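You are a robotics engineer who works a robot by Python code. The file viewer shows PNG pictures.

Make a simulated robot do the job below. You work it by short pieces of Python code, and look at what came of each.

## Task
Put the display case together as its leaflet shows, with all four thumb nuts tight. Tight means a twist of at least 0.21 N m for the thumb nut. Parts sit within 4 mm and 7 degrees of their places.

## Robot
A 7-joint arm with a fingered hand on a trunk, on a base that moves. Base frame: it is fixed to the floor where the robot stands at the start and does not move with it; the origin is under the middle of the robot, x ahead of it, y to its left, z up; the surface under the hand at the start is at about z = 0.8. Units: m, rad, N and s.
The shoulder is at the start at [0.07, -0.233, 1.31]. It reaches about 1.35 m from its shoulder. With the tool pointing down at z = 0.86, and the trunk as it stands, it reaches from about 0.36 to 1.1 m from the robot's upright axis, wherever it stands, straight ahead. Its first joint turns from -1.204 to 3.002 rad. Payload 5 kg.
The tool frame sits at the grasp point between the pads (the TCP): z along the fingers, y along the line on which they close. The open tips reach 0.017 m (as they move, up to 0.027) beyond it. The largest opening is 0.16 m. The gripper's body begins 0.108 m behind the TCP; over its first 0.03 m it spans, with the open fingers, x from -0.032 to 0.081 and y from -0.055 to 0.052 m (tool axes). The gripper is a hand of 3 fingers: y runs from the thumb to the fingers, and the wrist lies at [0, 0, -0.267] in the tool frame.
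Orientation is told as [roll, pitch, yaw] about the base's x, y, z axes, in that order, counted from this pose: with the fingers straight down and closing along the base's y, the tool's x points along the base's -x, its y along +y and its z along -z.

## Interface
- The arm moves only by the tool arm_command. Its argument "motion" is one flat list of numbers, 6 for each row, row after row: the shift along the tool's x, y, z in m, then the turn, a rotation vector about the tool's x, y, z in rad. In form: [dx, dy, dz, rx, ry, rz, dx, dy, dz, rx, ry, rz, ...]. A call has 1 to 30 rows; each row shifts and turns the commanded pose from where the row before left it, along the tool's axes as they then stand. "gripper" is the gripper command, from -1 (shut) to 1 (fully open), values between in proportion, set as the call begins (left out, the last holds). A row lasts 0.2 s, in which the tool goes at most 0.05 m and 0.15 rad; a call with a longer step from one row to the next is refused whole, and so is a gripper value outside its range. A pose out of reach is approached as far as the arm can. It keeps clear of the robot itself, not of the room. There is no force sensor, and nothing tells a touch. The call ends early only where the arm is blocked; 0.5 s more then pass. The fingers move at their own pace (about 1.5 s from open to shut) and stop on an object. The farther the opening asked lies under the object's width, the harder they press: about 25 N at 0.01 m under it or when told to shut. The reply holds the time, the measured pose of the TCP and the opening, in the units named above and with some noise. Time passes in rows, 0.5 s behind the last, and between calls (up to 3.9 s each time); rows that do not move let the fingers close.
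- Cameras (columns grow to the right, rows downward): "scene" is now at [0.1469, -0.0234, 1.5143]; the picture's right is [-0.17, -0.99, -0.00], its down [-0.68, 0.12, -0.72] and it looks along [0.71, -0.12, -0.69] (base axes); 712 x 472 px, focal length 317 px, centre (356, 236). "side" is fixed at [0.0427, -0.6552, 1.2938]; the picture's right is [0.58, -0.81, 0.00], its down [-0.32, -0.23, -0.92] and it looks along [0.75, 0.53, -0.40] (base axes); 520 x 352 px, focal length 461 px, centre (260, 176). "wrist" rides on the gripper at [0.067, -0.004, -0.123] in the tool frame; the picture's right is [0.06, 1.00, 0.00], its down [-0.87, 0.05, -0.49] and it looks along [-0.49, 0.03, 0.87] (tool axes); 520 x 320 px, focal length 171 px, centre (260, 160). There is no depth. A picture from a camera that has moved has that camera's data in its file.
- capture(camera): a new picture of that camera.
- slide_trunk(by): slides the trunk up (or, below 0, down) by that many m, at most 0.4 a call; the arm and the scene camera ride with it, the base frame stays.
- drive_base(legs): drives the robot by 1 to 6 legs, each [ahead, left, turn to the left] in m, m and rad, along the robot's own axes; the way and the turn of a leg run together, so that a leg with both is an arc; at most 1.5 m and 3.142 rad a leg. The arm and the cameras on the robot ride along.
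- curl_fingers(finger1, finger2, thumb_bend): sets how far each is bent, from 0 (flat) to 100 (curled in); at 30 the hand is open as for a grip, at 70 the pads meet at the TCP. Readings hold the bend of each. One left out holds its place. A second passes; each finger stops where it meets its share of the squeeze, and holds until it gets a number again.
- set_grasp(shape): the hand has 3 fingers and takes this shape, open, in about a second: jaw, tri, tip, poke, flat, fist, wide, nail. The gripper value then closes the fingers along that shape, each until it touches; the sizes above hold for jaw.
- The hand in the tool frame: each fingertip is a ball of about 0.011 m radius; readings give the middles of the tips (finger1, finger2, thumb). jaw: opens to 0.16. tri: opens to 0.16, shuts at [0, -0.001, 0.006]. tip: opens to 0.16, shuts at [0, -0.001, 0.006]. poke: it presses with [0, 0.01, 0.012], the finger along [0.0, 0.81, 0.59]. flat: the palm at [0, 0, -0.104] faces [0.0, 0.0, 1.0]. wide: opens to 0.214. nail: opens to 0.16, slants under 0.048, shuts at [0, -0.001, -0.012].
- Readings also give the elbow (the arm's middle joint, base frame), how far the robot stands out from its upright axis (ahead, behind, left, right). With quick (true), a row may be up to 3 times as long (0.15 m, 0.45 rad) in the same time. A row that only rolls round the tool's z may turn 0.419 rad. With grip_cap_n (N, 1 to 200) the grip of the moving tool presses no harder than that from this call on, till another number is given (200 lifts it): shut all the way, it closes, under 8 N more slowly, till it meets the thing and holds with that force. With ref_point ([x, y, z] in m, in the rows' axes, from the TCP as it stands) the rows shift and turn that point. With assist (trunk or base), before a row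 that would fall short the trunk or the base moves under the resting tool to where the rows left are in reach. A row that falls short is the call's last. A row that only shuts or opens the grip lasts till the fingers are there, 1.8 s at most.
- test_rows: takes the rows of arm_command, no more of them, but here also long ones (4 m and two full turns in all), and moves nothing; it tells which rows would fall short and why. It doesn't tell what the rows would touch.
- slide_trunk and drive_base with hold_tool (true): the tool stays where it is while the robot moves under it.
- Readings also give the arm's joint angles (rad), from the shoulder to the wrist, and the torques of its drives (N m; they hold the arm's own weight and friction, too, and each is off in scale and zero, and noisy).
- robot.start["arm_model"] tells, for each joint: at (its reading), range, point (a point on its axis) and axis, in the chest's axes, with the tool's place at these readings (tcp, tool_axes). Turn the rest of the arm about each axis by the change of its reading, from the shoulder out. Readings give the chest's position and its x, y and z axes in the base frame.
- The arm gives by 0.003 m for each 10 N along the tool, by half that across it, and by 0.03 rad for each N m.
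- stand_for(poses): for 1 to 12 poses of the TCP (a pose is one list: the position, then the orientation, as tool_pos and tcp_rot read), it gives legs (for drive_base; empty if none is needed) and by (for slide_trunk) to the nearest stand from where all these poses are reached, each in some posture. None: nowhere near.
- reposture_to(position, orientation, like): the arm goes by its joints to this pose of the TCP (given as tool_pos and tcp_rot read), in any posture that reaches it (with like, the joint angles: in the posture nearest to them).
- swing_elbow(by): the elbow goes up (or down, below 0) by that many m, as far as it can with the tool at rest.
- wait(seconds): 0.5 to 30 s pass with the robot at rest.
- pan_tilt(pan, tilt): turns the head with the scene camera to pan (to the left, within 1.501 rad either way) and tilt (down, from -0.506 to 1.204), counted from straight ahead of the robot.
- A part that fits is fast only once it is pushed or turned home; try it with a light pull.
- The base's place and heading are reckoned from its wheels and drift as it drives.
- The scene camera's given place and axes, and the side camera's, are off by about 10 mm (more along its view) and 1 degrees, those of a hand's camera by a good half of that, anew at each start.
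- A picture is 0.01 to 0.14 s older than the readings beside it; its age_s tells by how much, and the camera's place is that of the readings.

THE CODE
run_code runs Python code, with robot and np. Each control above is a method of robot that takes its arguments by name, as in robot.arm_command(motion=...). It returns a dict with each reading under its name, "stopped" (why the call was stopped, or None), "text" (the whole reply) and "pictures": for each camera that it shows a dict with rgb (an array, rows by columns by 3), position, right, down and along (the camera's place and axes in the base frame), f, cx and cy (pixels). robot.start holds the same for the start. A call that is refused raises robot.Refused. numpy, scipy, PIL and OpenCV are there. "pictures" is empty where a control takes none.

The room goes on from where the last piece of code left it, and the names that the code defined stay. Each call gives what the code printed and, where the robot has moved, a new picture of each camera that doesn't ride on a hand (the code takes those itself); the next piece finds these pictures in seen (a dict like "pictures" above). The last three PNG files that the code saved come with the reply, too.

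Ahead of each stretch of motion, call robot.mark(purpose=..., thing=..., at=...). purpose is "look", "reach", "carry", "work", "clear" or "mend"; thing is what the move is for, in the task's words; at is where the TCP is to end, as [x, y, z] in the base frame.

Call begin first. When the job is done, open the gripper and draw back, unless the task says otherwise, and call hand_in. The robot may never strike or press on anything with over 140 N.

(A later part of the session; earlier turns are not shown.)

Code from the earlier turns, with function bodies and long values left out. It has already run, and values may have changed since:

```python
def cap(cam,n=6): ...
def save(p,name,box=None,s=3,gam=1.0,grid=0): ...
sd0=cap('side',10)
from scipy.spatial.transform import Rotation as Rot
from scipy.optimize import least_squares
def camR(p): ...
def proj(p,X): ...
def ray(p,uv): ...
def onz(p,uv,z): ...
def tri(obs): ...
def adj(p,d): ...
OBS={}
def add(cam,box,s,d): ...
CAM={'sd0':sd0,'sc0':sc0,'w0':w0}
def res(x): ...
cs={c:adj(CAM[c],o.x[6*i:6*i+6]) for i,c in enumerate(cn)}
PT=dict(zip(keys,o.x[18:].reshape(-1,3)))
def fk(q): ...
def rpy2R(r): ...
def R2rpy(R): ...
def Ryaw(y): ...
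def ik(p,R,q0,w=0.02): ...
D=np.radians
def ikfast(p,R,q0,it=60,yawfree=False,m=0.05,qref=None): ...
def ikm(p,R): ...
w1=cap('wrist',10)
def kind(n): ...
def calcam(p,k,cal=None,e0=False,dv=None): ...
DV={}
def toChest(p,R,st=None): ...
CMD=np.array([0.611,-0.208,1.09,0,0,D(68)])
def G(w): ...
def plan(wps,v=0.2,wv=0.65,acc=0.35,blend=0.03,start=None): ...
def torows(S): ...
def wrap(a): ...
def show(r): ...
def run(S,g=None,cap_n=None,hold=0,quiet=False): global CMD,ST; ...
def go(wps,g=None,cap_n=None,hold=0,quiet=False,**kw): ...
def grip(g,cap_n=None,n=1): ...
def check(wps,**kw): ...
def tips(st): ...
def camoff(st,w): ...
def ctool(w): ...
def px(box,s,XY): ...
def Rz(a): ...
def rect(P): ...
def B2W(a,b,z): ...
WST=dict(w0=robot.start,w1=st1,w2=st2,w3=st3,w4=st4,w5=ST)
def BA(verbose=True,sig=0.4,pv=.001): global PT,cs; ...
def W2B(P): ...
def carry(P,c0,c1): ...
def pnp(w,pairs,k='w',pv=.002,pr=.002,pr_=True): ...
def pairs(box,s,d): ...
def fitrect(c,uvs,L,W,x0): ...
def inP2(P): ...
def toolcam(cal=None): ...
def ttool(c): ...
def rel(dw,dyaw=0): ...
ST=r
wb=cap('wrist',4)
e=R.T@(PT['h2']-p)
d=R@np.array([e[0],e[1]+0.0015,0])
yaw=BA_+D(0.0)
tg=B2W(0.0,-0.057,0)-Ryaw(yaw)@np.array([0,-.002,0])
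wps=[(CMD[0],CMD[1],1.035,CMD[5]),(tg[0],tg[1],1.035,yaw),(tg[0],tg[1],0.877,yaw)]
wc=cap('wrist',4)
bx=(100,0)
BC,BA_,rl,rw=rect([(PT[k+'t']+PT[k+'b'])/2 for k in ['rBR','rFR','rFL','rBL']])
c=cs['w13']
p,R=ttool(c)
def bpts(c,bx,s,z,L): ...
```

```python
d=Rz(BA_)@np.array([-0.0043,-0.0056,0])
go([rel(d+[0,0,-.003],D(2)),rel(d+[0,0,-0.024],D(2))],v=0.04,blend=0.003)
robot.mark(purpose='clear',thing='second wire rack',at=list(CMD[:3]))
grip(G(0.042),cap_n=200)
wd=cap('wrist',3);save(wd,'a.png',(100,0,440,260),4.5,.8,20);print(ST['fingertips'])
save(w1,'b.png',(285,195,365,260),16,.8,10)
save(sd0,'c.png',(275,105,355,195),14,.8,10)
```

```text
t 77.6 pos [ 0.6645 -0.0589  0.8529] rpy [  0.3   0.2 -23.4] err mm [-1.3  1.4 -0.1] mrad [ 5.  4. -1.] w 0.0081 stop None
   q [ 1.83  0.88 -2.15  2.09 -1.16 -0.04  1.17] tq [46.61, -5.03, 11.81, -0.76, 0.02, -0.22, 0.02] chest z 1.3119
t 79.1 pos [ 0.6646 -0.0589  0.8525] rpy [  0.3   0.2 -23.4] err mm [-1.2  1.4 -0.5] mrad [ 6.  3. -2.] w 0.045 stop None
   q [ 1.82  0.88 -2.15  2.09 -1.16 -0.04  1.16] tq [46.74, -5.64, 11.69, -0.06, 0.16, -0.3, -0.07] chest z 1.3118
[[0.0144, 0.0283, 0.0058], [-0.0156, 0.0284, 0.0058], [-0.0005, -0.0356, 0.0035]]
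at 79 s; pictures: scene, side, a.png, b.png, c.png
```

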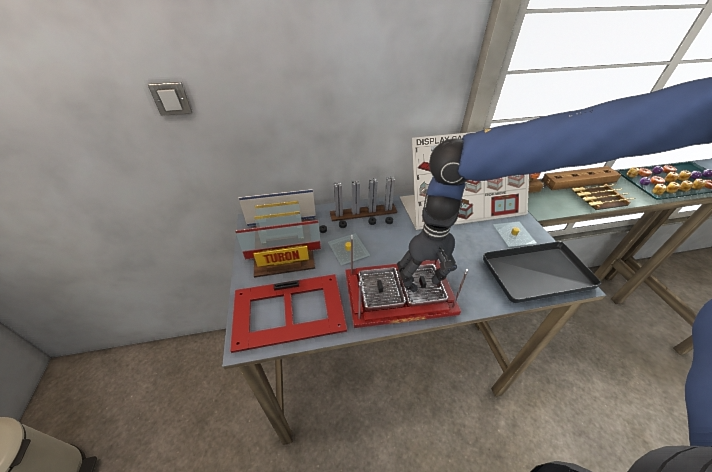

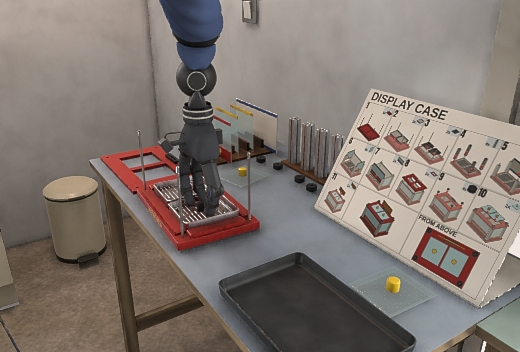

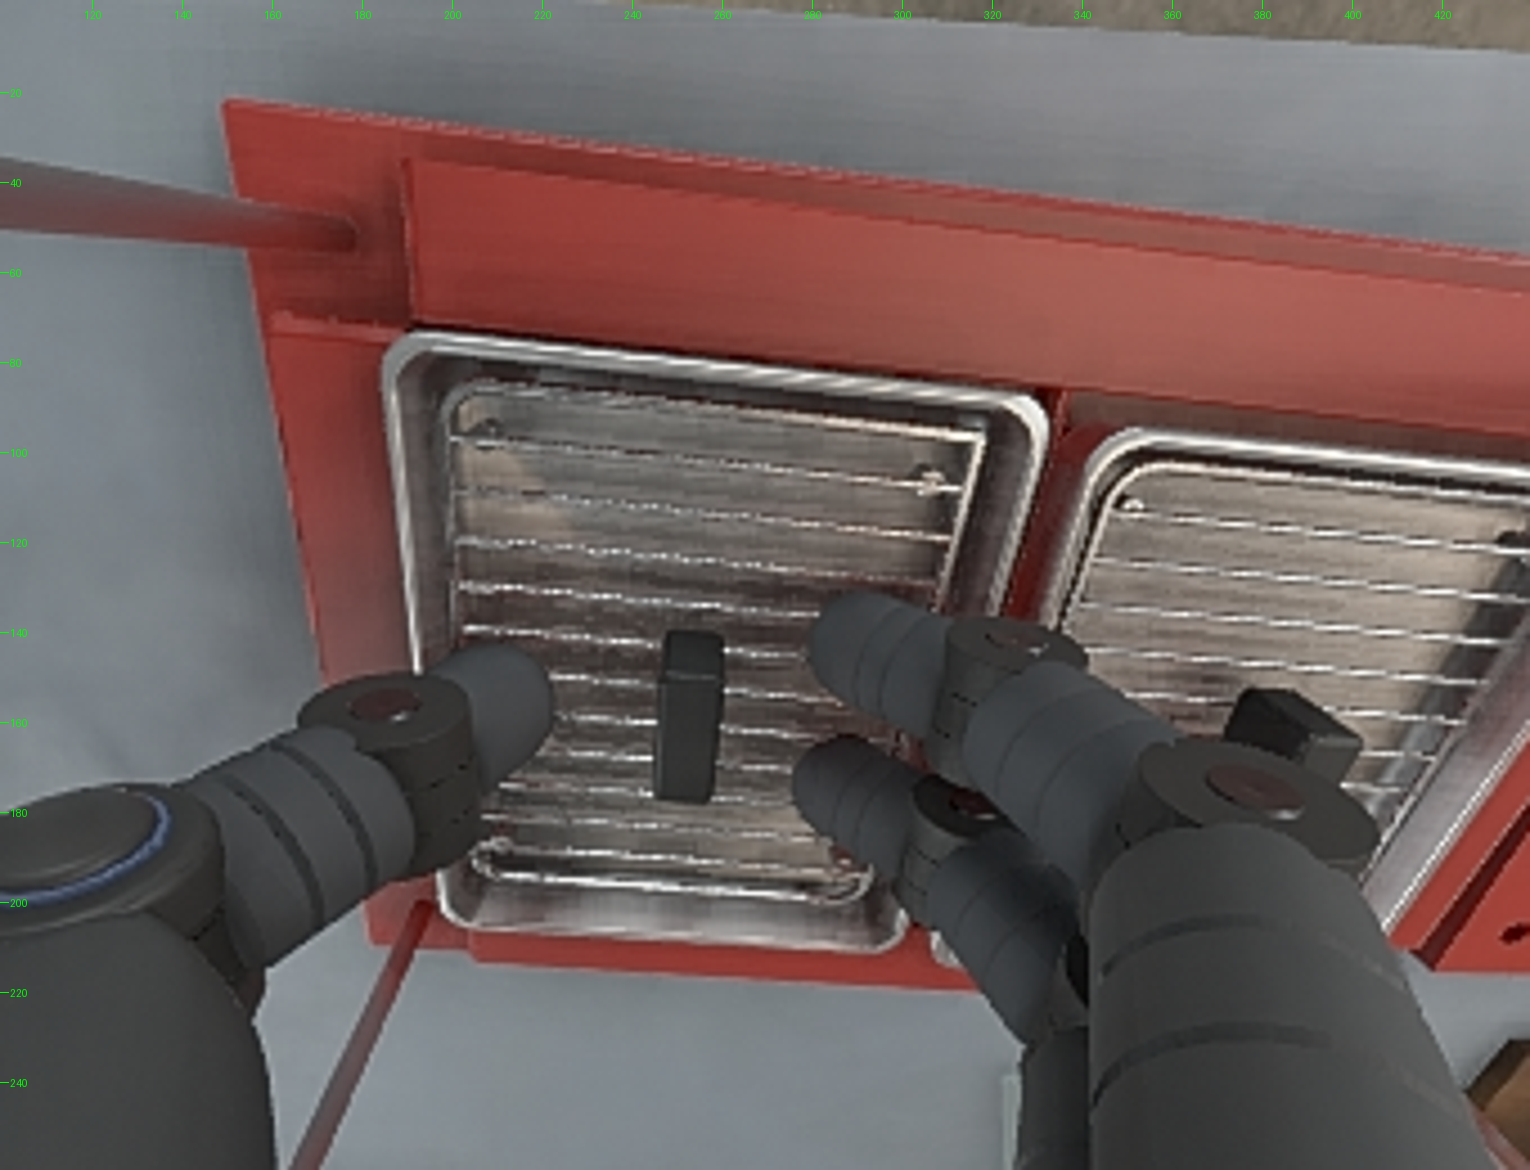

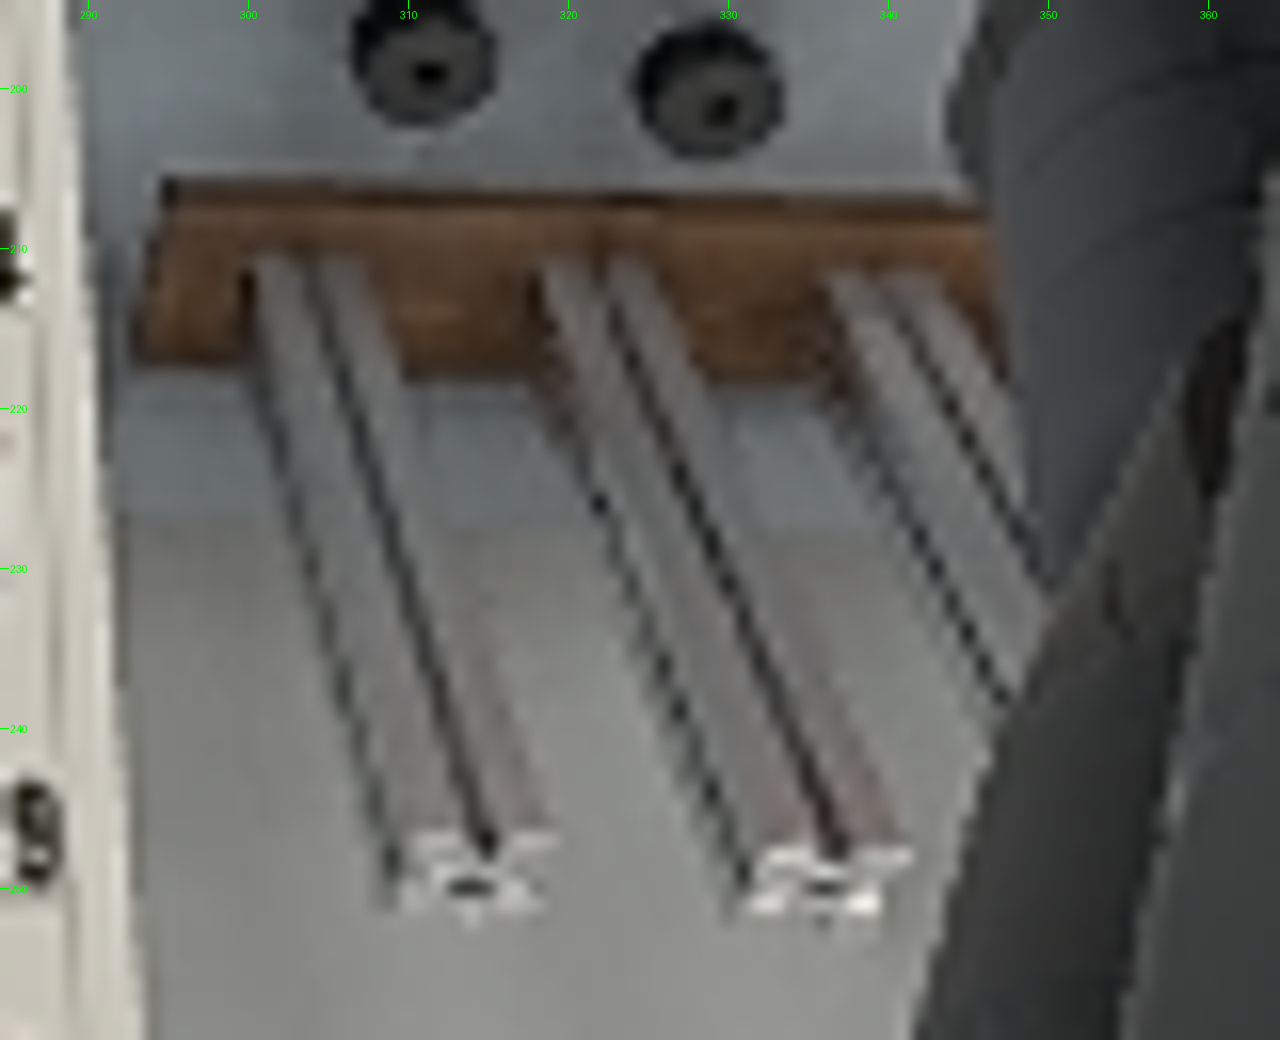

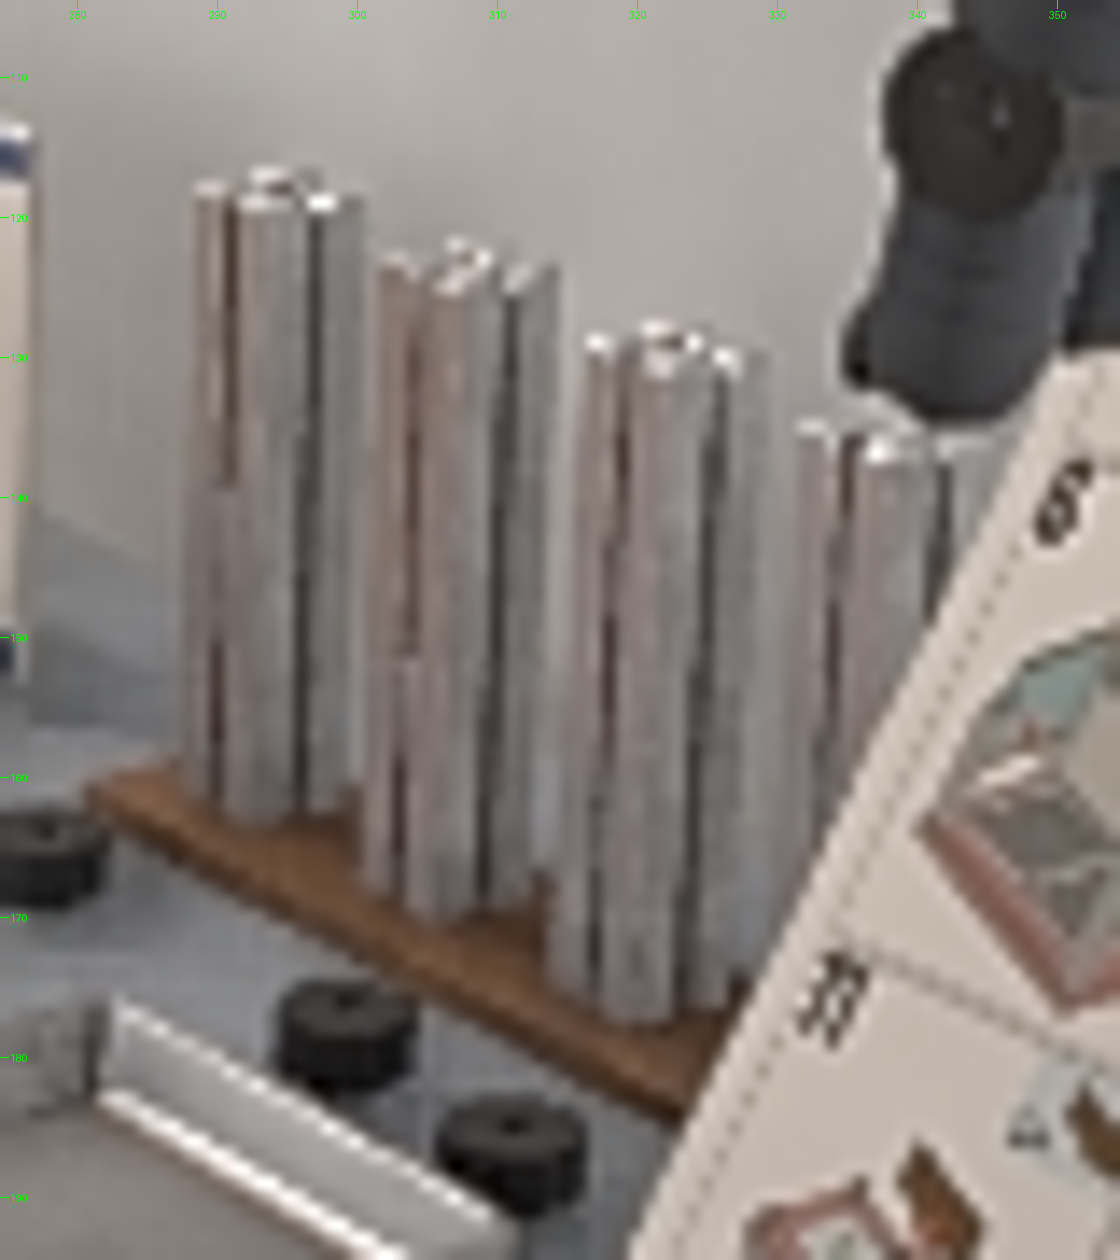

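```python
bx=(100,0)
CAM['w14']=wd;WST['w14']=ST
add('w14',bx,4.5,dict(bFR=(221,98),rFRb=(338,233),hBR=(1514,933),cRFi=(413,338),rBRb=(427,908),bBR=(371,942)))
OBS['cRFo'].pop('w13')
add('w1',(285,195),16,dict(p4=(470,878),p3=(825,882)))
add('sd0',(275,105),14,dict(p1=(277,190),p2=(470,265),p3=(671,346)))
add('sc0',(0,0),1,dict(sw=(182,71)));add('sc1',(0,0),1,dict(sw=(169.5,98)));add('sd0',(0,0),1,dict())
BA(['p1','p2','p3','p4','sw','LfLt','LfL'],pv=.0015)
BC,BA_,rl,rw=rect([(PT[k+'t']+PT[k+'b'])/2 for k in ['rBR','rFR','rFL','rBL']]);print(BC,np.degrees(BA_),rl,rw)
c=cs['w14'];p,R=ttool(c);print(W2B(p))
for nm,z,L in [('handle',p[2]+0.001,[(659,675),(724,678),(714,802),(655,797)])]: print(nm,bpts(c,bx,4.5,z,L))
TH=D(-21.9)
def W2T(P): return Rz(-TH)@np.array(P)
def T2W(P): return Rz(TH)@np.array(P)
for k in ['p1','p2','p3','p4','sw','LfLt','LfL','bpL','bpR','s2L','s2R','s1L','s1R','fpL','fpR','sgL','sgR','n1','n2','n3','n4','kL','kR']: print(k,W2T(PT[k]))
for xy in [(572,813),(637,816),(733,819),(796,824),(891,828),(948,830),(526,784),(1070,806)]: print(W2T(onz(cs['w6'],px((80,20),4,xy),.807)))
print('table back',W2T(onz(cs['w6'],px((80,20),4,(500,932)),.80)),W2T(onz(cs['w1'],px((285,195),16,(200,512)),.80)))
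print('wall foot',W2T(onz(cs['sc1'],(100,348),0)),W2T(onz(cs['sc1'],(220,330),0)))
```

```text
cal {'w': array([ 0.0037, -0.0049,  0.0014, -0.0083,  0.0051,  0.0004]), 'sc': array([ 0.0004, -0.0067, -0.018 ,  0.0005,  0.0168, -0.0009]), 'sd': array([-0.0073,  0.0097, -0.0256, -0.0015,  0.0075,  0.0009]), 'e': array([-0.0048,  0.0027, -0.0125])} 
sd w [0.0006 0.0022 0.0039 0.0013 0.0017 0.0026] cost 157.6697739655186 493
p1 [ 1.0765 -0.0398  0.9363] [2.1 1.5 4.7] {}
p2 [ 1.0549 -0.0955  0.9361] [2.  1.4 4.7] {}
p3 [ 1.0329 -0.1501  0.936 ] [1.9 1.3 4.6] {}
p4 [ 1.0114 -0.2061  0.9353] [2.7 1.4 4.9] {}
LfL [ 0.871  -0.2214  0.8023] [1.5 0.8 4.7] {}
LfLt [ 1.0095 -0.2785  1.0635] [7.5 2.  5.3] {}
sw [1.3626 0.3249 1.1915] [5.6 2.7 4.9] {}
[ 0.6955 -0.0072  0.8968] -25.304012457322283 0.1491114288648075 0.24879069376532736
[-0.0037 -0.0589  0.8526]
handle [[-0.0141, -0.0665], [-0.0146, -0.0553], [0.0116, -0.0545], [0.0115, -0.0657]]
p1 [1.0137 0.3646 0.9363]
p2 [1.0144 0.3049 0.9361]
p3 [1.0143 0.246  0.936 ]
p4 [1.0153 0.186  0.9353]
sw [1.1431 0.8097 1.1915]
LfLt [1.0405 0.1181 1.0635]
LfL [0.8907 0.1194 0.8023]
bpL [1.0123 0.6778 0.9281]
bpR [1.0122 0.4466 0.9289]
s2L [0.9606 0.6294 0.9272]
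s2R [0.9614 0.4972 0.9266]
s1L [0.9071 0.629  0.9272]
s1R [0.9099 0.4968 0.9267]
fpL [0.8564 0.6794 0.9269]
fpR [0.8579 0.4476 0.925 ]
sgL [0.8051 0.6385 0.88  ]
sgR [0.806  0.4878 0.8847]
n1 [0.9452 0.429  0.8149]
n2 [0.9554 0.3594 0.8151]
n3 [0.9533 0.2568 0.8149]
n4 [0.9449 0.1978 0.8154]
kL [0.8408 0.3609 0.8265]
kR [ 0.8036 -0.1955  0.8263]
[1.0036 0.172  0.807 ]
[1.0038 0.1964 0.807 ]
[1.0033 0.2327 0.807 ]
[1.0047 0.2569 0.807 ]
[1.0048 0.2937 0.807 ]
[1.0046 0.3159 0.807 ]
[0.989  0.1559 0.807 ]
[0.9885 0.3586 0.807 ]
table back [1.0926 0.1352 0.8   ] [1.0932 0.1791 0.8   ]
wall foot [1.1574 1.5903 0.    ] [1.1435 1.0066 0.    ]
at 79 s; pictures: none, as the robot has not moved
```

```python
for nm,z,L in [('rack',p[2]-0.0195,[(520,385),(960,433),(448,430),(452,620),(975,460),(943,590),(520,876),(810,897)]),('pan',.842,[(450,343),(990,394),(390,385),(416,660),(1035,445),(997,600),(490,924),(860,946)]),('curb',.8285,[(420,319),(1040,387),(405,157),(1500,289),(480,961),(960,990),(412,300),(403,170),(271,338),(318,660),(1057,395),(1070,395)])]:
    print(nm,bpts(c,bx,4.5,z,L))
print(DV['w14'],[W2B(PT[k]) for k in ['bFR','rFRb','cRFi','rBRb','bBR']])
```

```text
rack [[-0.0552, -0.0932], [-0.055, -0.0183], [-0.0469, -0.1056], [-0.0119, -0.1073], [-0.0508, -0.0146], [-0.0269, -0.0144], [0.0516, -0.0961], [0.052, -0.0274]]
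pan [[-0.0613, -0.1016], [-0.0623, -0.018], [-0.0544, -0.1113], [-0.0072, -0.1117], [-0.0555, -0.0086], [-0.0289, -0.0074], [0.0585, -0.1012], [0.058, -0.0156]]
curb [[-0.0631, -0.1102], [-0.0631, -0.0049], [-0.0849, -0.1105], [-0.0851, 0.0662], [0.0856, -0.1083], [0.0856, 0.0195], [-0.0658, -0.1113], [-0.0832, -0.111], [-0.0578, -0.135], [0.0016, -0.1365], [-0.0622, -0.0016], [-0.0624, 0.0007]]
[ 0.0006  0.0008  0.0003 -0.0006  0.0004  0.0001] [array([-0.0901, -0.1408,  0.8197]), array([-0.0742, -0.1246,  0.8209]), array([-0.06  , -0.1133,  0.8281]), array([ 0.0755, -0.1236,  0.8207]), array([ 0.0914, -0.1401,  0.8197])]
at 79 s; pictures: none, as the robot has not moved
```

```python
robot.mark(purpose='mend',thing='second wire rack',at=list(B2W(0,-0.057,0.853)))
grip(-1,cap_n=12);print(ST['fingertips'])
ft=np.array(ST['fingertips']);yc=(ft[:2,1].mean()+ft[2,1])/2
b0=-0.0589+yc;a0=-0.0016;print(b0)
d1=Rz(BA_)@np.array([0.0036-a0,-0.0535-b0,0.0006]);d2=Rz(BA_)@np.array([-0.0003-a0,-0.0573-b0,0.0006])
c0=CMD.copy()
go([np.r_[c0[:3]+d1,c0[5]]],v=0.015)
go([np.r_[c0[:3]+d2,c0[5]]],v=0.015)
robot.mark(purpose='clear',thing='second wire rack',at=list(CMD[:3]))
grip(G(0.02),cap_n=200)
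wd=cap('wrist',3);save(wd,'a.png',(100,0,440,260),4.5,.8,20);print(ST['fingertips'])
```

```text
t 80.4 pos [ 0.6657 -0.0589  0.8542] rpy [  0.2   0.3 -23.4] err mm [-0.1  1.4  1.2] mrad [ 4.  5. -2.] w 0.0055 stop None
   q [ 1.83  0.88 -2.15  2.09 -1.16 -0.04  1.17] tq [45.15, -5.4, 11.35, -0.24, 0.22, -0.07, -0.07] chest z 1.3119
[[0.0144, 0.0143, 0.0071], [-0.015, 0.0135, 0.0085], [-0.001, -0.0175, 0.0052]]
-0.060700000000000004
t 81.7 pos [ 0.673  -0.0564  0.8533] rpy [  0.2   0.3 -23.4] err mm [-0.6 -0.4 -0.3] mrad [ 4.  5. -2.] w 0.0065 stop None
   q [ 1.82  0.86 -2.14  2.08 -1.16 -0.04  1.17] tq [47.21, -5.8, 12.32, -0.9, 0.41, -0.3, -0.08] chest z 1.3118
t 82.5 pos [ 0.6684 -0.0561  0.854 ] rpy [  0.5   0.2 -23.4] err mm [-0.1  1.6  0.4] mrad [ 8.  4. -1.] w 0.0065 stop None
   q [ 1.82  0.87 -2.14  2.09 -1.16 -0.04  1.17] tq [47.6, -4.9, 12.94, -0.56, 0.05, -0.16, -0.03] chest z 1.3118
t 84.0 pos [ 0.6685 -0.0566  0.8535] rpy [  0.3   0.2 -23.4] err mm [ 0.   1.1 -0.1] mrad [ 5.  3. -2.] w 0.0206 stop None
   q [ 1.82  0.87 -2.14  2.09 -1.16 -0.04  1.17] tq [46.87, -6.29, 11.83, -0.33, 0.07, -0.14, 0.04] chest z 1.3118
[[0.0153, 0.0177, 0.0059], [-0.0153, 0.0186, 0.0057], [-0.0003, -0.0223, 0.0041]]
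at 84 s; pictures: scene, side, a.png
```

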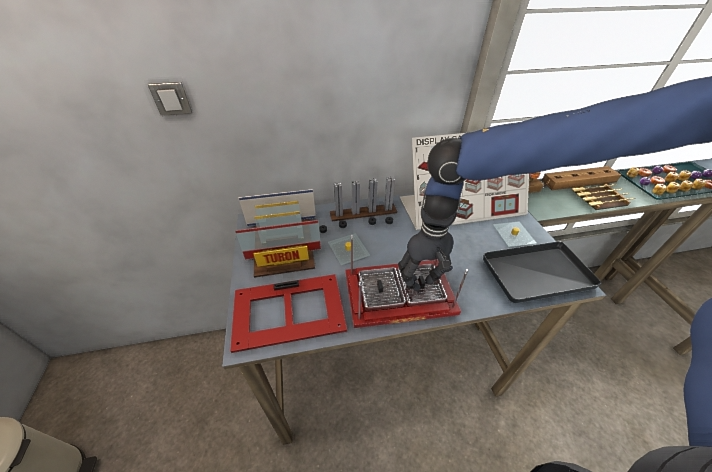

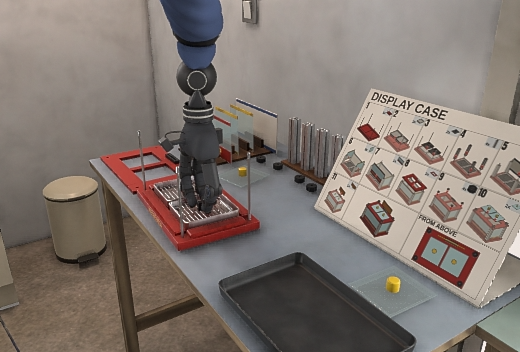

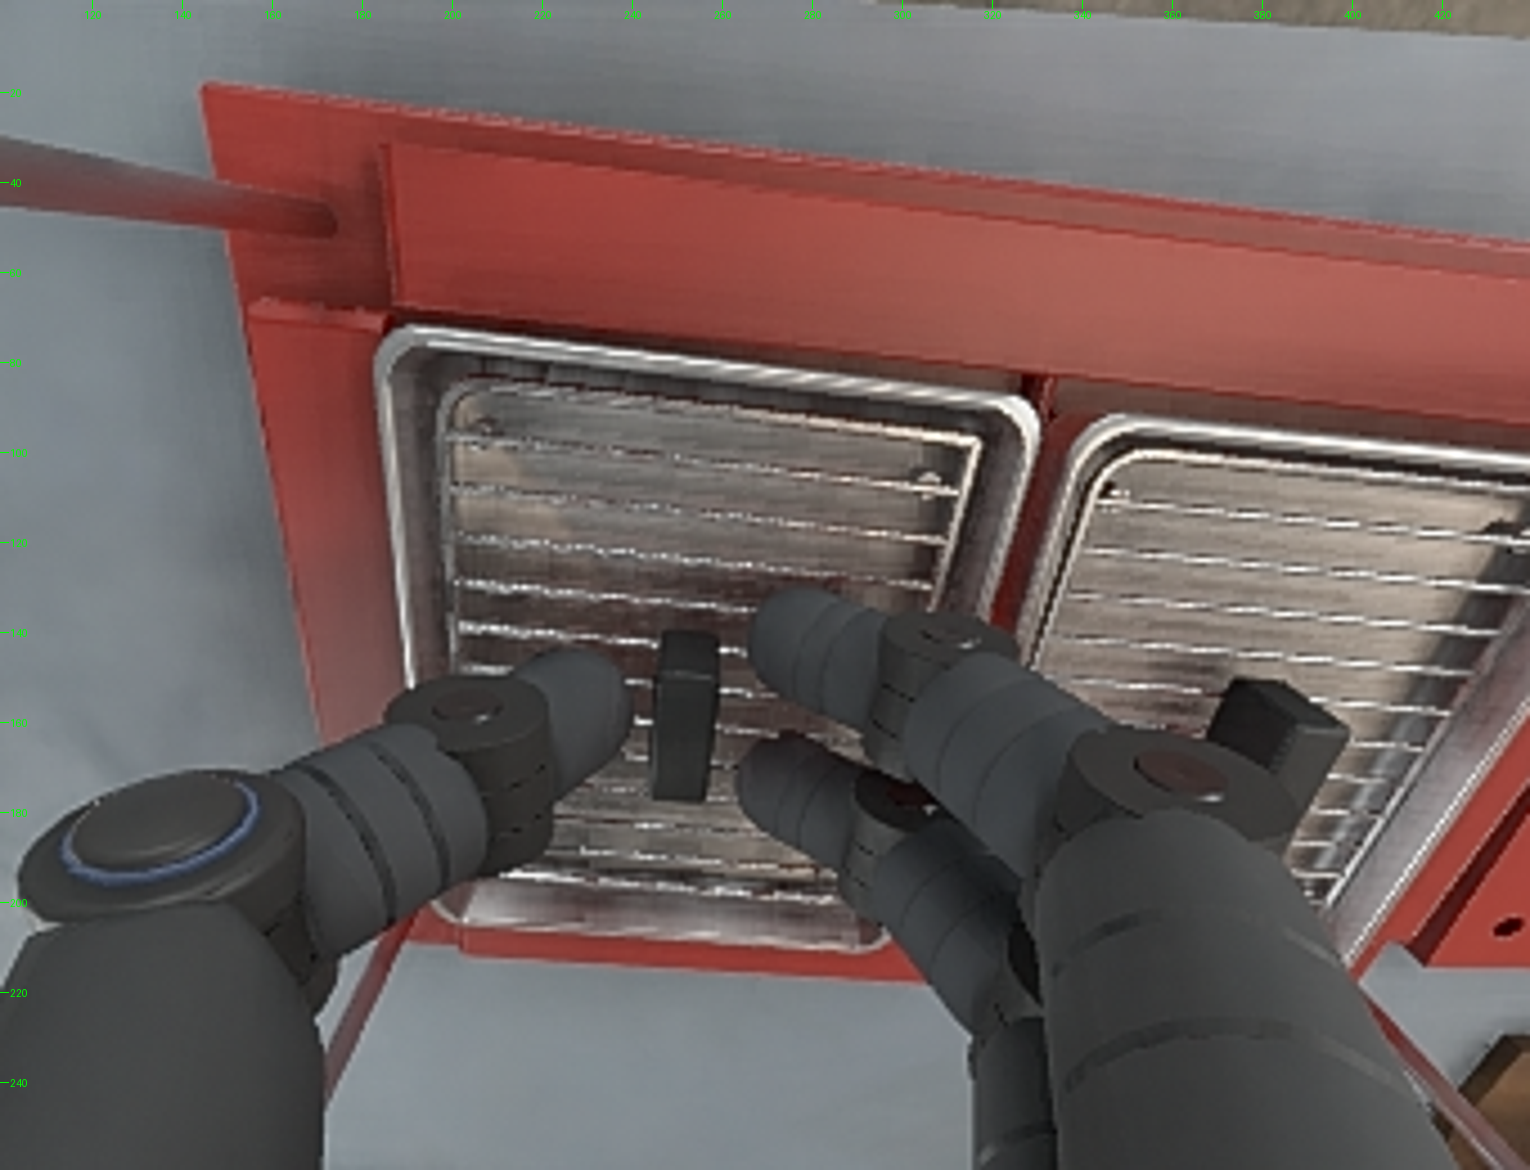

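```python
c=pnp(wd,pairs(bx,4.5,dict(bFR=(200,82),rFRb=(320,220),hBR=(1508,927),cRFi=(389,329))))
p,R=ttool(c)
print('handle',np.mean(bpts(c,bx,4.5,p[2]+.001,[(654,673),(719,677),(707,802),(652,797)]),0))
print('pan',bpts(c,bx,4.5,.842,[(450,338),(990,399),(383,385),(410,660),(1027,445),(990,600),(490,923),(840,947)]))
yaw=TH-np.pi/2
tg=T2W([1.0152,0.1852,0.972])-Ryaw(yaw)@np.array([0,-.001,0])
robot.mark(purpose='reach',thing='first post',at=[tg[0],tg[1],0.90])
wps=[(CMD[0],CMD[1],1.04,CMD[5]),(tg[0]-.03,tg[1]+.03,1.04,yaw+.1),(tg[0],tg[1],1.0,yaw),(tg[0],tg[1],0.972,yaw)]
check(wps,blend=[0.03,0.04,.015,.02])
go(wps,blend=[0.03,0.04,.015,.02],v=0.22,hold=1,g=G(0.046))
wb=cap('wrist',4);save(wb,'a.png',(160,60,360,240),7,.7,20);print(ST['fingertips'])
```

```text
pnp shift mm [-0.  -0.6 -0.1] mrad [-0.8  1.7 -0.3] rms 0.47
handle [ 0.     -0.0586]
pan [[-0.0605, -0.0987], [-0.0601, -0.0149], [-0.0529, -0.1095], [-0.0056, -0.11], [-0.0538, -0.007], [-0.0272, -0.0057], [0.0598, -0.0985], [0.0605, -0.0175]]
23 rows; every row is in reach
t 89.1 pos [ 1.012  -0.2056  0.9727] rpy [   0.2    0.2 -111.8] err mm [0.1 1.6 0.7] mrad [4. 4. 1.] w 0.0472 stop None
   q [ 1.81  0.4  -2.13  0.99 -1.29  0.43  2.14] tq [72.58, -2.38, 10.1, -6.41, 0.12, -0.26, -0.02] chest z 1.3111
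[[0.0149, 0.0346, 0.0057], [-0.0155, 0.033, 0.0064], [-0.0007, -0.0348, 0.0039]]
at 89 s; pictures: scene, side, a.png
```

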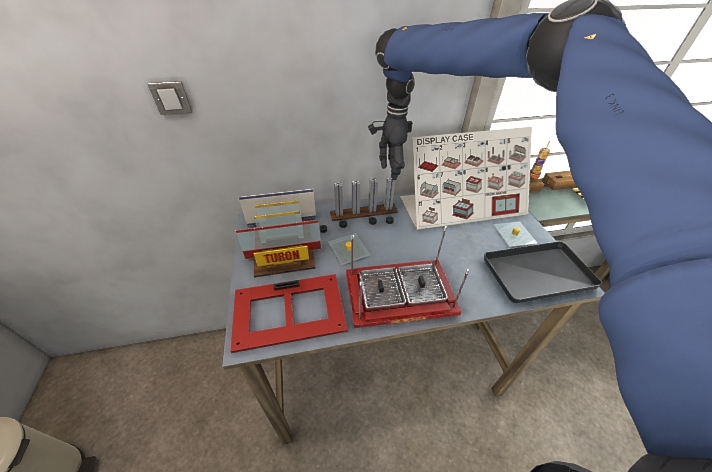

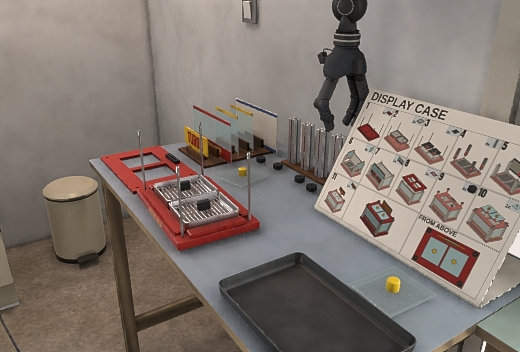

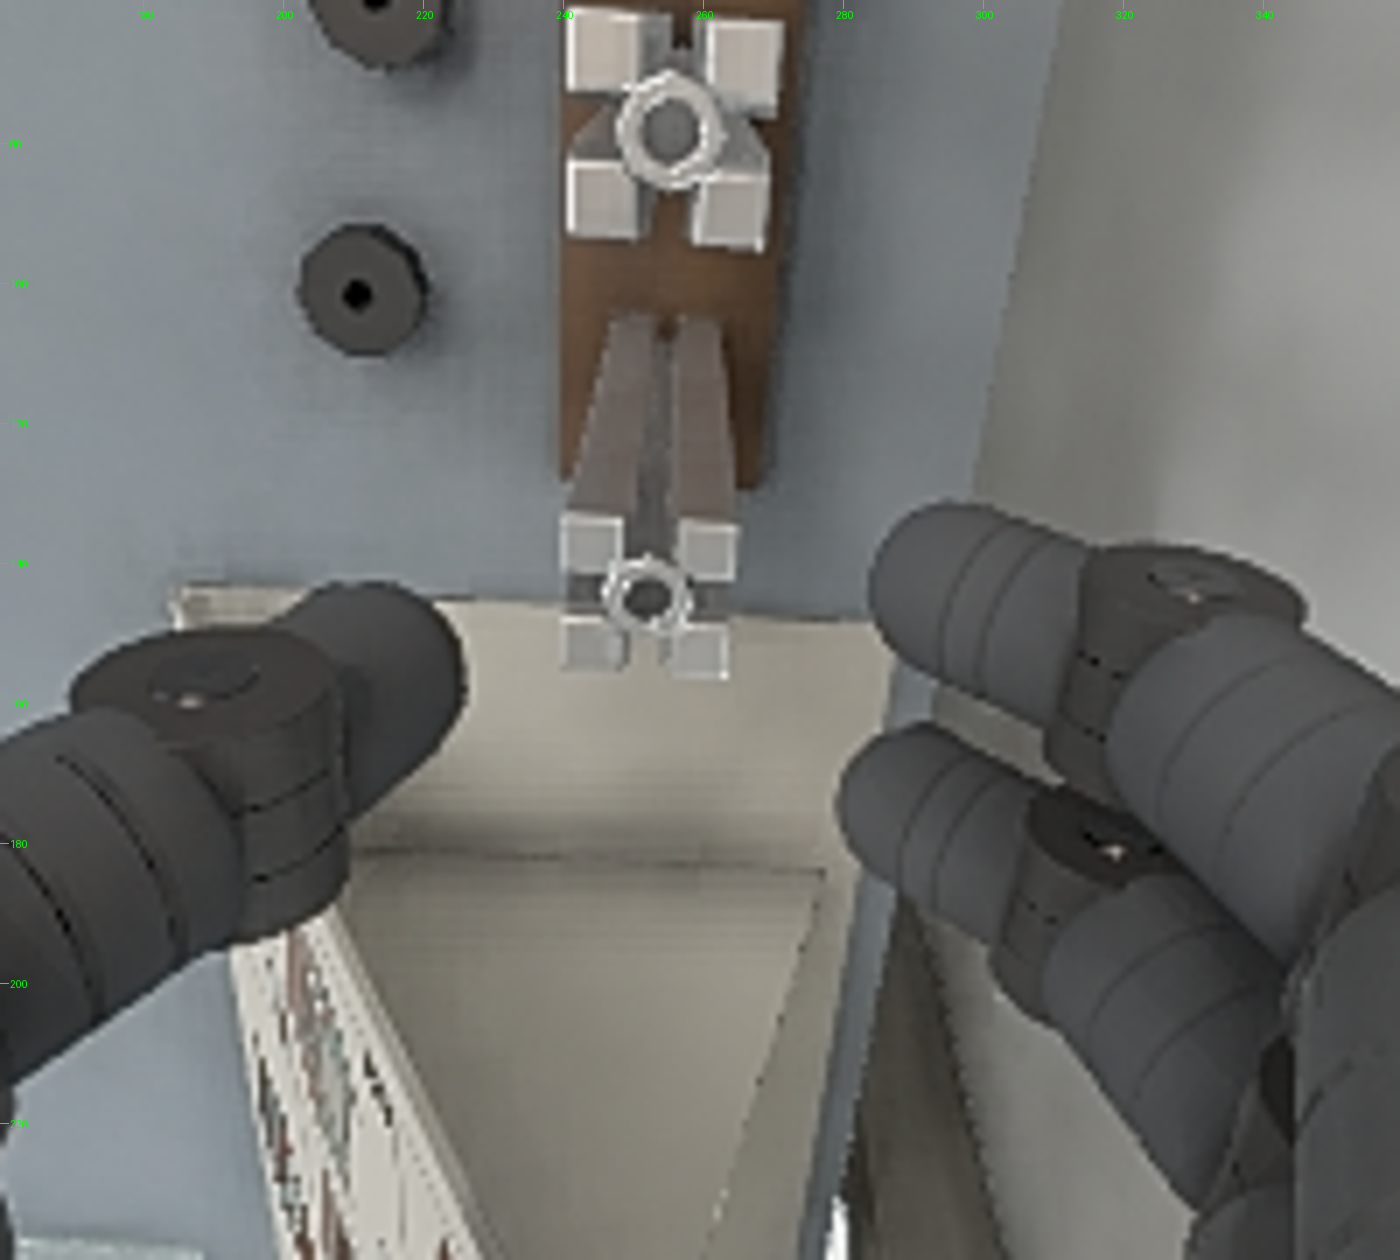

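```python
bx=(160,60);s=7
CAM['w15']=wb;WST['w15']=ST
add('w15',bx,s,dict(p4=(647,596),p3=(671,129),n4=(357,294),LfL=(172,606)))
OBS['LfL'].pop('w15')
BA(['p3','p4','n4'],pv=.0015)
c=cs['w15'];p,R=ttool(c);print(p,np.degrees(R2rpy(R)))
zt=PT['p4'][2]
for L in ([(561,511),(740,523),(729,681),(562,671)],[(568,7),(783,22),(764,251),(567,235)]):
    Q=[onz(c,px(bx,s,v),zt) for v in L];cc,a,l,w_=rect([Q[3],Q[0],Q[1],Q[2]]);print(W2T(cc),np.degrees(a),l,w_,R.T@(cc-p))
for nm,v,z in [('bot',(612,315),.807),('bot',(720,320),.807),('bore',(622,597),zt),('bore',(672,599),zt),('tube',(603,595),zt),('tube',(692,600),zt),('slot',(623,545),zt),('slot',(678,548),zt),('bore3',(642,128),zt),('bore3',(701,131),zt),('tube3',(616,128),zt),('tube3',(726,132),zt),('nut',(298,290),.815),('nut',(420,295),.815),('nuthole',(342,294),.815),('nuthole',(373,295),.815)]:
    print(nm,W2T(onz(c,px(bx,s,v),z)))
```

```text
cal {'w': array([ 0.0037, -0.0049,  0.0013, -0.0087,  0.0051,  0.0006]), 'sc': array([ 0.0005, -0.0067, -0.018 ,  0.0007,  0.0168, -0.0005]), 'sd': array([-0.0074,  0.0099, -0.0257, -0.0012,  0.0078,  0.0012]), 'e': array([-0.005 ,  0.0027, -0.0126])} 
sd w [0.0006 0.0022 0.0039 0.0012 0.0017 0.0024] cost 158.52478997132178 499
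n4 [ 0.9508 -0.1689  0.8153] [1.  0.8 4.6] {}
p3 [ 1.0325 -0.1506  0.9364] [1.1 1.  4.6] {}
p4 [ 1.01   -0.2062  0.9364] [1.1 1.1 4.6] {}
[ 1.0136 -0.2058  0.9716] [   0.0684    0.1611 -111.7462]
[1.0142 0.1848 0.9364] -111.59870960626097 0.02478850808081426 0.024522891514536325 [-0.0024 -0.0031  0.0352]
[1.0141 0.2448 0.9364] -111.7881875537073 0.02424724864597157 0.024089153797586443 [ 0.0576 -0.003   0.0353]
bot [1.0013 0.1957 0.807 ]
bot [1.0263 0.1962 0.807 ]
bore [1.0105 0.1849 0.9364]
bore [1.0176 0.1851 0.9364]
tube [1.0078 0.1851 0.9364]
tube [1.0204 0.1851 0.9364]
slot [1.0104 0.1929 0.9364]
slot [1.018  0.1929 0.9364]
bore3 [1.0108 0.2452 0.9364]
bore3 [1.0177 0.2454 0.9364]
tube3 [1.0077 0.245  0.9364]
tube3 [1.0206 0.2454 0.9364]
nut [0.9322 0.1983 0.815 ]
nut [0.9591 0.199  0.815 ]
nuthole [0.9419 0.1981 0.815 ]
nuthole [0.9487 0.1983 0.815 ]
at 89 s; pictures: none, as the robot has not moved
```

```python
d=R@np.array([-0.0024,-0.0021,0]);d[2]=0.897-p[2]
go([rel([d[0],d[1],-0.02]),rel(d)],v=0.1,blend=0.01)
wa=cap('wrist',2)
grip(-1,cap_n=15);print(ST['fingertips'],ST['bend'])
wb=cap('wrist',4);save(wa,'a.png',(160,80,360,260),6,.7,20);save(wb,'b.png',(160,80,360,260),6,.7,20)
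```

```text
t 90.6 pos [ 1.0083 -0.2091  0.8978] rpy [   0.1    0.2 -111.8] err mm [-0.8 -0.5  0.4] mrad [2. 4. 1.] w 0.0472 stop None
   q [ 1.74  0.4  -2.14  0.98 -1.22  0.4   2.16] tq [72.97, -1.8, 9.91, -6.24, 0.07, -0.19, -0.03] chest z 1.3095
t 92.3 pos [ 1.0082 -0.2087  0.8973] rpy [   0.2    0.2 -111.8] err mm [-0.9 -0.1 -0.1] mrad [4. 4. 1.] w 0.0209 stop None
   q [ 1.74  0.41 -2.14  0.99 -1.22  0.39  2.16] tq [71.54, -1.67, 10.19, -6.5, 0.08, -0.02, -0.03] chest z 1.3095
[[0.0146, 0.0214, 0.0077], [-0.0145, 0.0162, 0.0061], [0.0001, -0.0246, 0.0041]] [65.0, 67.0, 63.0]
at 93 s; pictures: scene, side, a.png, b.png
```

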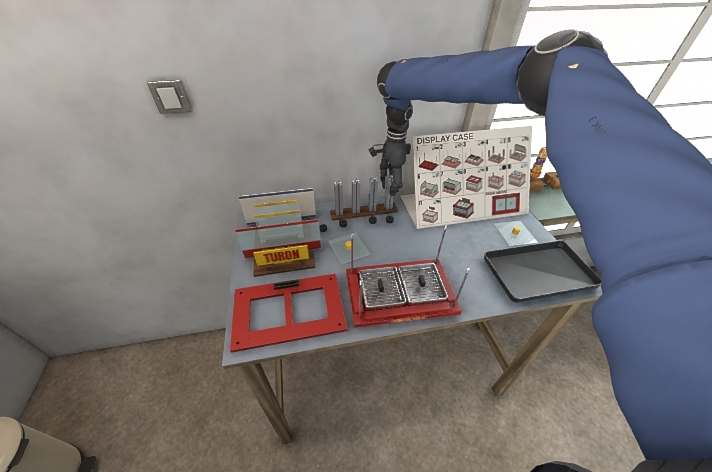

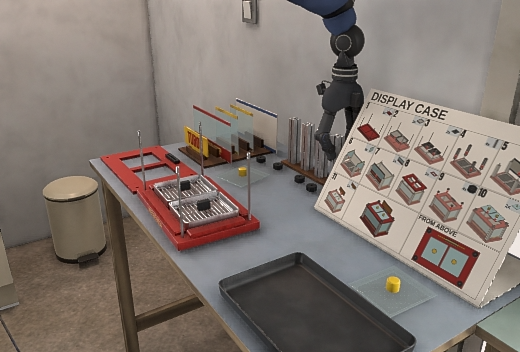

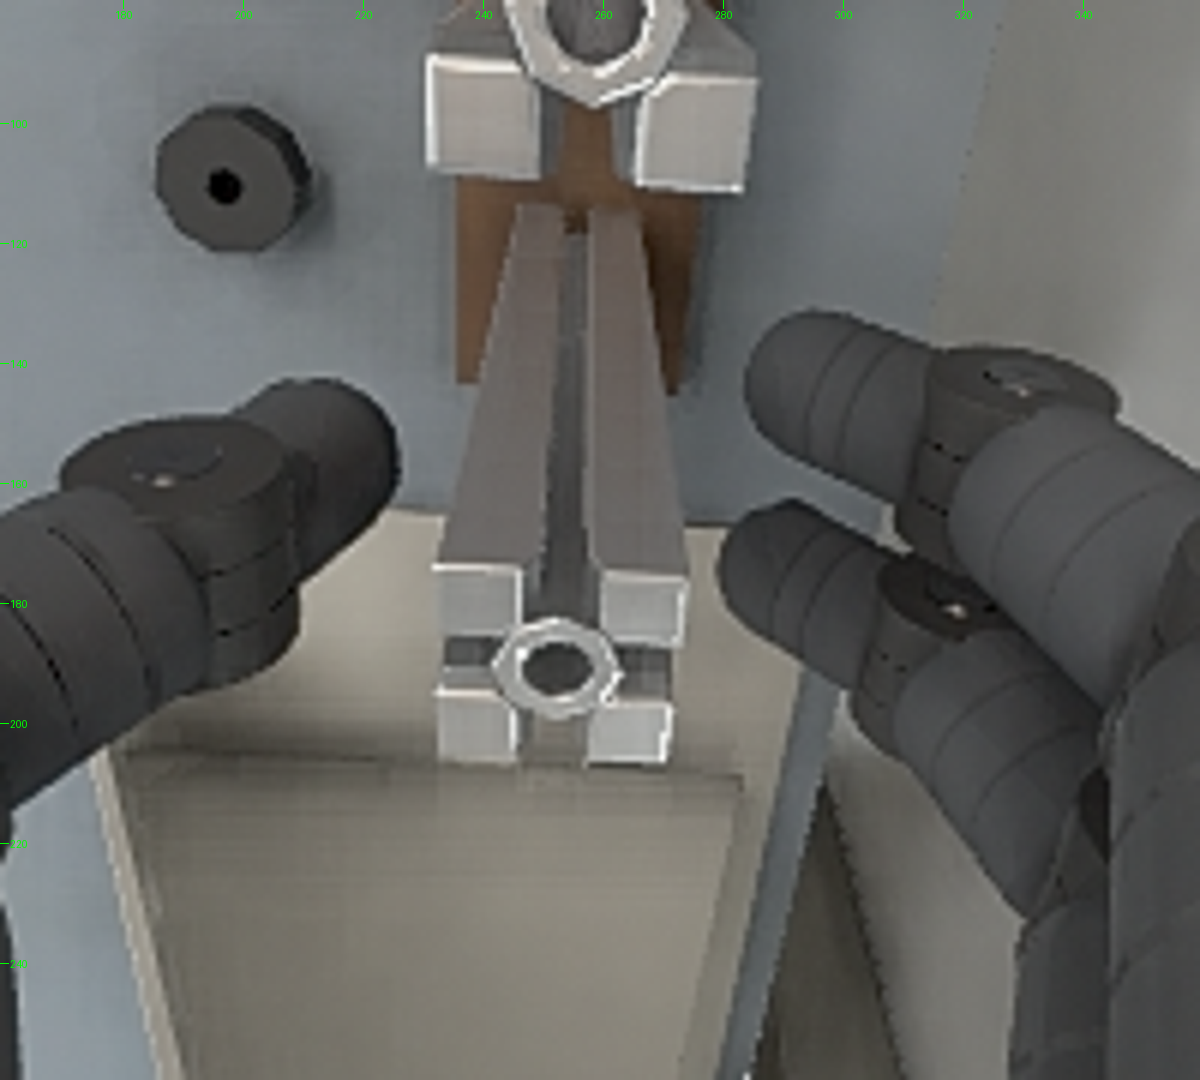

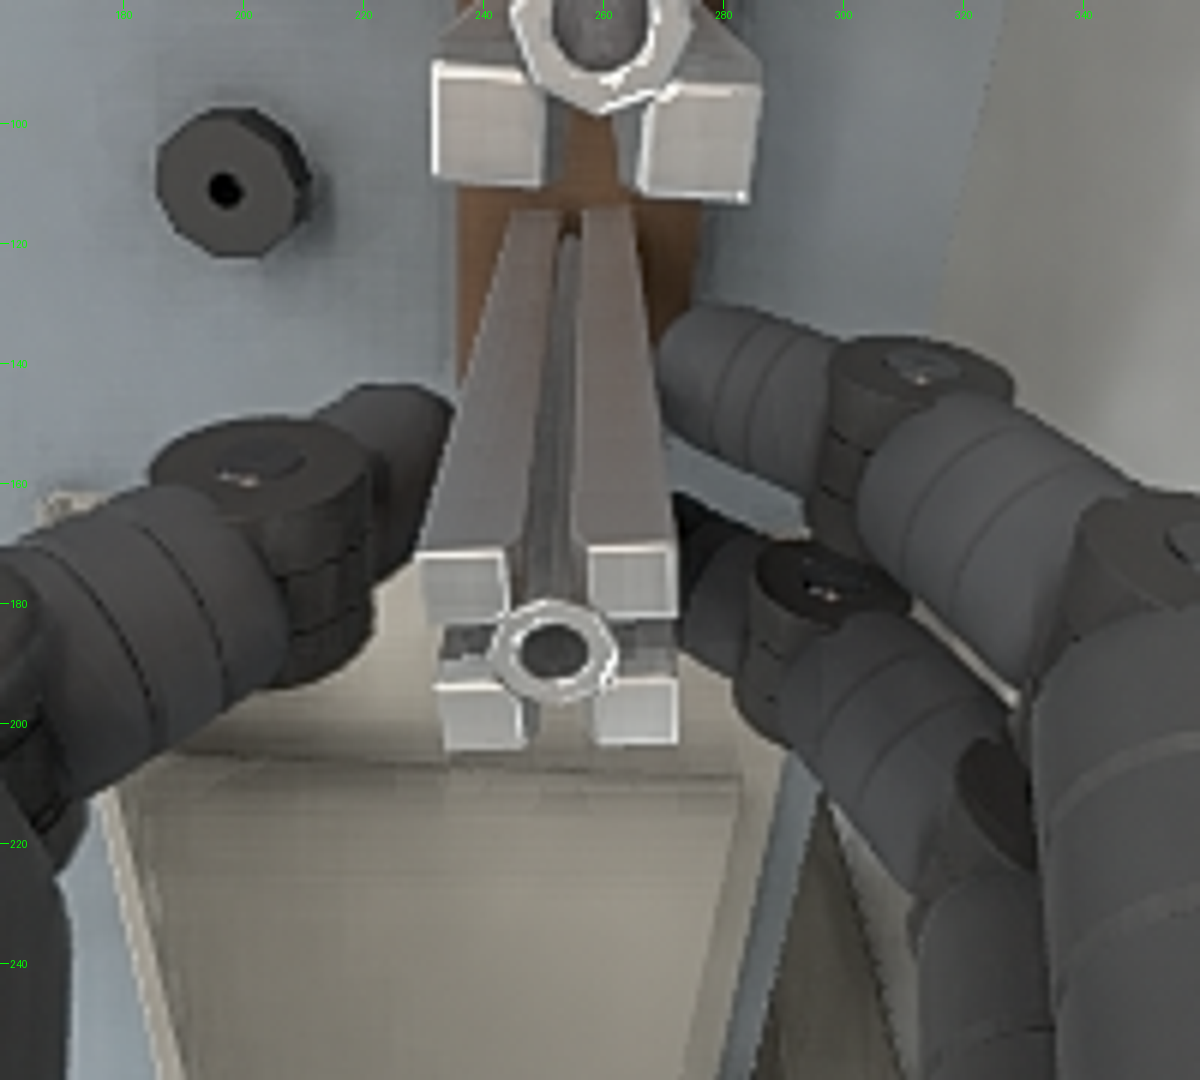

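```python
PH=0.1295;PW=0.0121
def postmodel(x):
    # x: top centre (3) and rotvec, in tool frame; tool z points down the post
    M=np.array([[PW,-PW,0],[PW,PW,0],[-PW,PW,0],[-PW,-PW,0],[0,0,0],[PW,-PW,PH],[PW,PW,PH]])
    R=Rot.from_rotvec(x[3:]).as_matrix();return x[:3]+M@R.T,R
def fitpost(bx,s,L):
    tc=toolcam();U=np.array([px(bx,s,v) for v in L])
    o=least_squares(lambda x:(proj(tc,postmodel(x)[0])-U).ravel(),np.array([0,0,-.04,0,0,0.]),x_scale=.001)
    x=o.x;R=postmodel(x)[1];b=x[:3]+R[:,2]*PH
    print('top',(x[:3]*1e3).round(1),'bottom',(b*1e3).round(1),'rot deg',np.degrees(x[3:]).round(2),'rms',np.sqrt(np.mean(o.fun**2)).round(2))
    return x,b,R
bx=(160,80)
fitpost(bx,6,[(433,563),(688,575),(668,768),(438,758),(556,668),(516,204),(640,209)])
fitpost(bx,6,[(417,549),(677,543),(679,744),(444,750),(553,651),(509,210),(631,208)])
robot.mark(purpose='carry',thing='first post',at=list(B2W(0.0745,-0.1243,0.912)))
go([rel([0,0,0.03]),rel([0,0,0.085])],v=[0.04,0.12],blend=0.01)
print(ST['fingertips'])
wc=cap('wrist',4);save(wc,'a.png',(160,80,360,260),6,.7,20)
sca=cap('scene',3);save(sca,'b.png',(320,120,430,240),9,.7,10)
```

```text
top [  3.2  -0.7 -40.7] bottom [ 2.1 -0.8 88.8] rot deg [ 0.03 -0.49 -0.54] rms 0.31
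top [  5.7  -1.1 -40.8] bottom [ 1.6 -1.4 88.6] rot deg [ 0.21 -1.82 -5.4 ] rms 0.2
t 94.4 pos [ 1.0096 -0.2081  0.9841] rpy [   0.1    0.2 -111.8] err mm [0.5 0.5 1.7] mrad [2. 4. 1.] w 0.0138 stop None
   q [ 1.84  0.4  -2.15  1.   -1.29  0.45  2.14] tq [73.13, -3.44, 9.41, -7.77, -0.07, -0.06, -0.04] chest z 1.3091
[[0.0146, 0.02, 0.0073], [-0.0156, 0.0067, 0.0038], [-0.0005, -0.0182, 0.0044]]
at 94 s; pictures: scene, side, a.png, b.png
```

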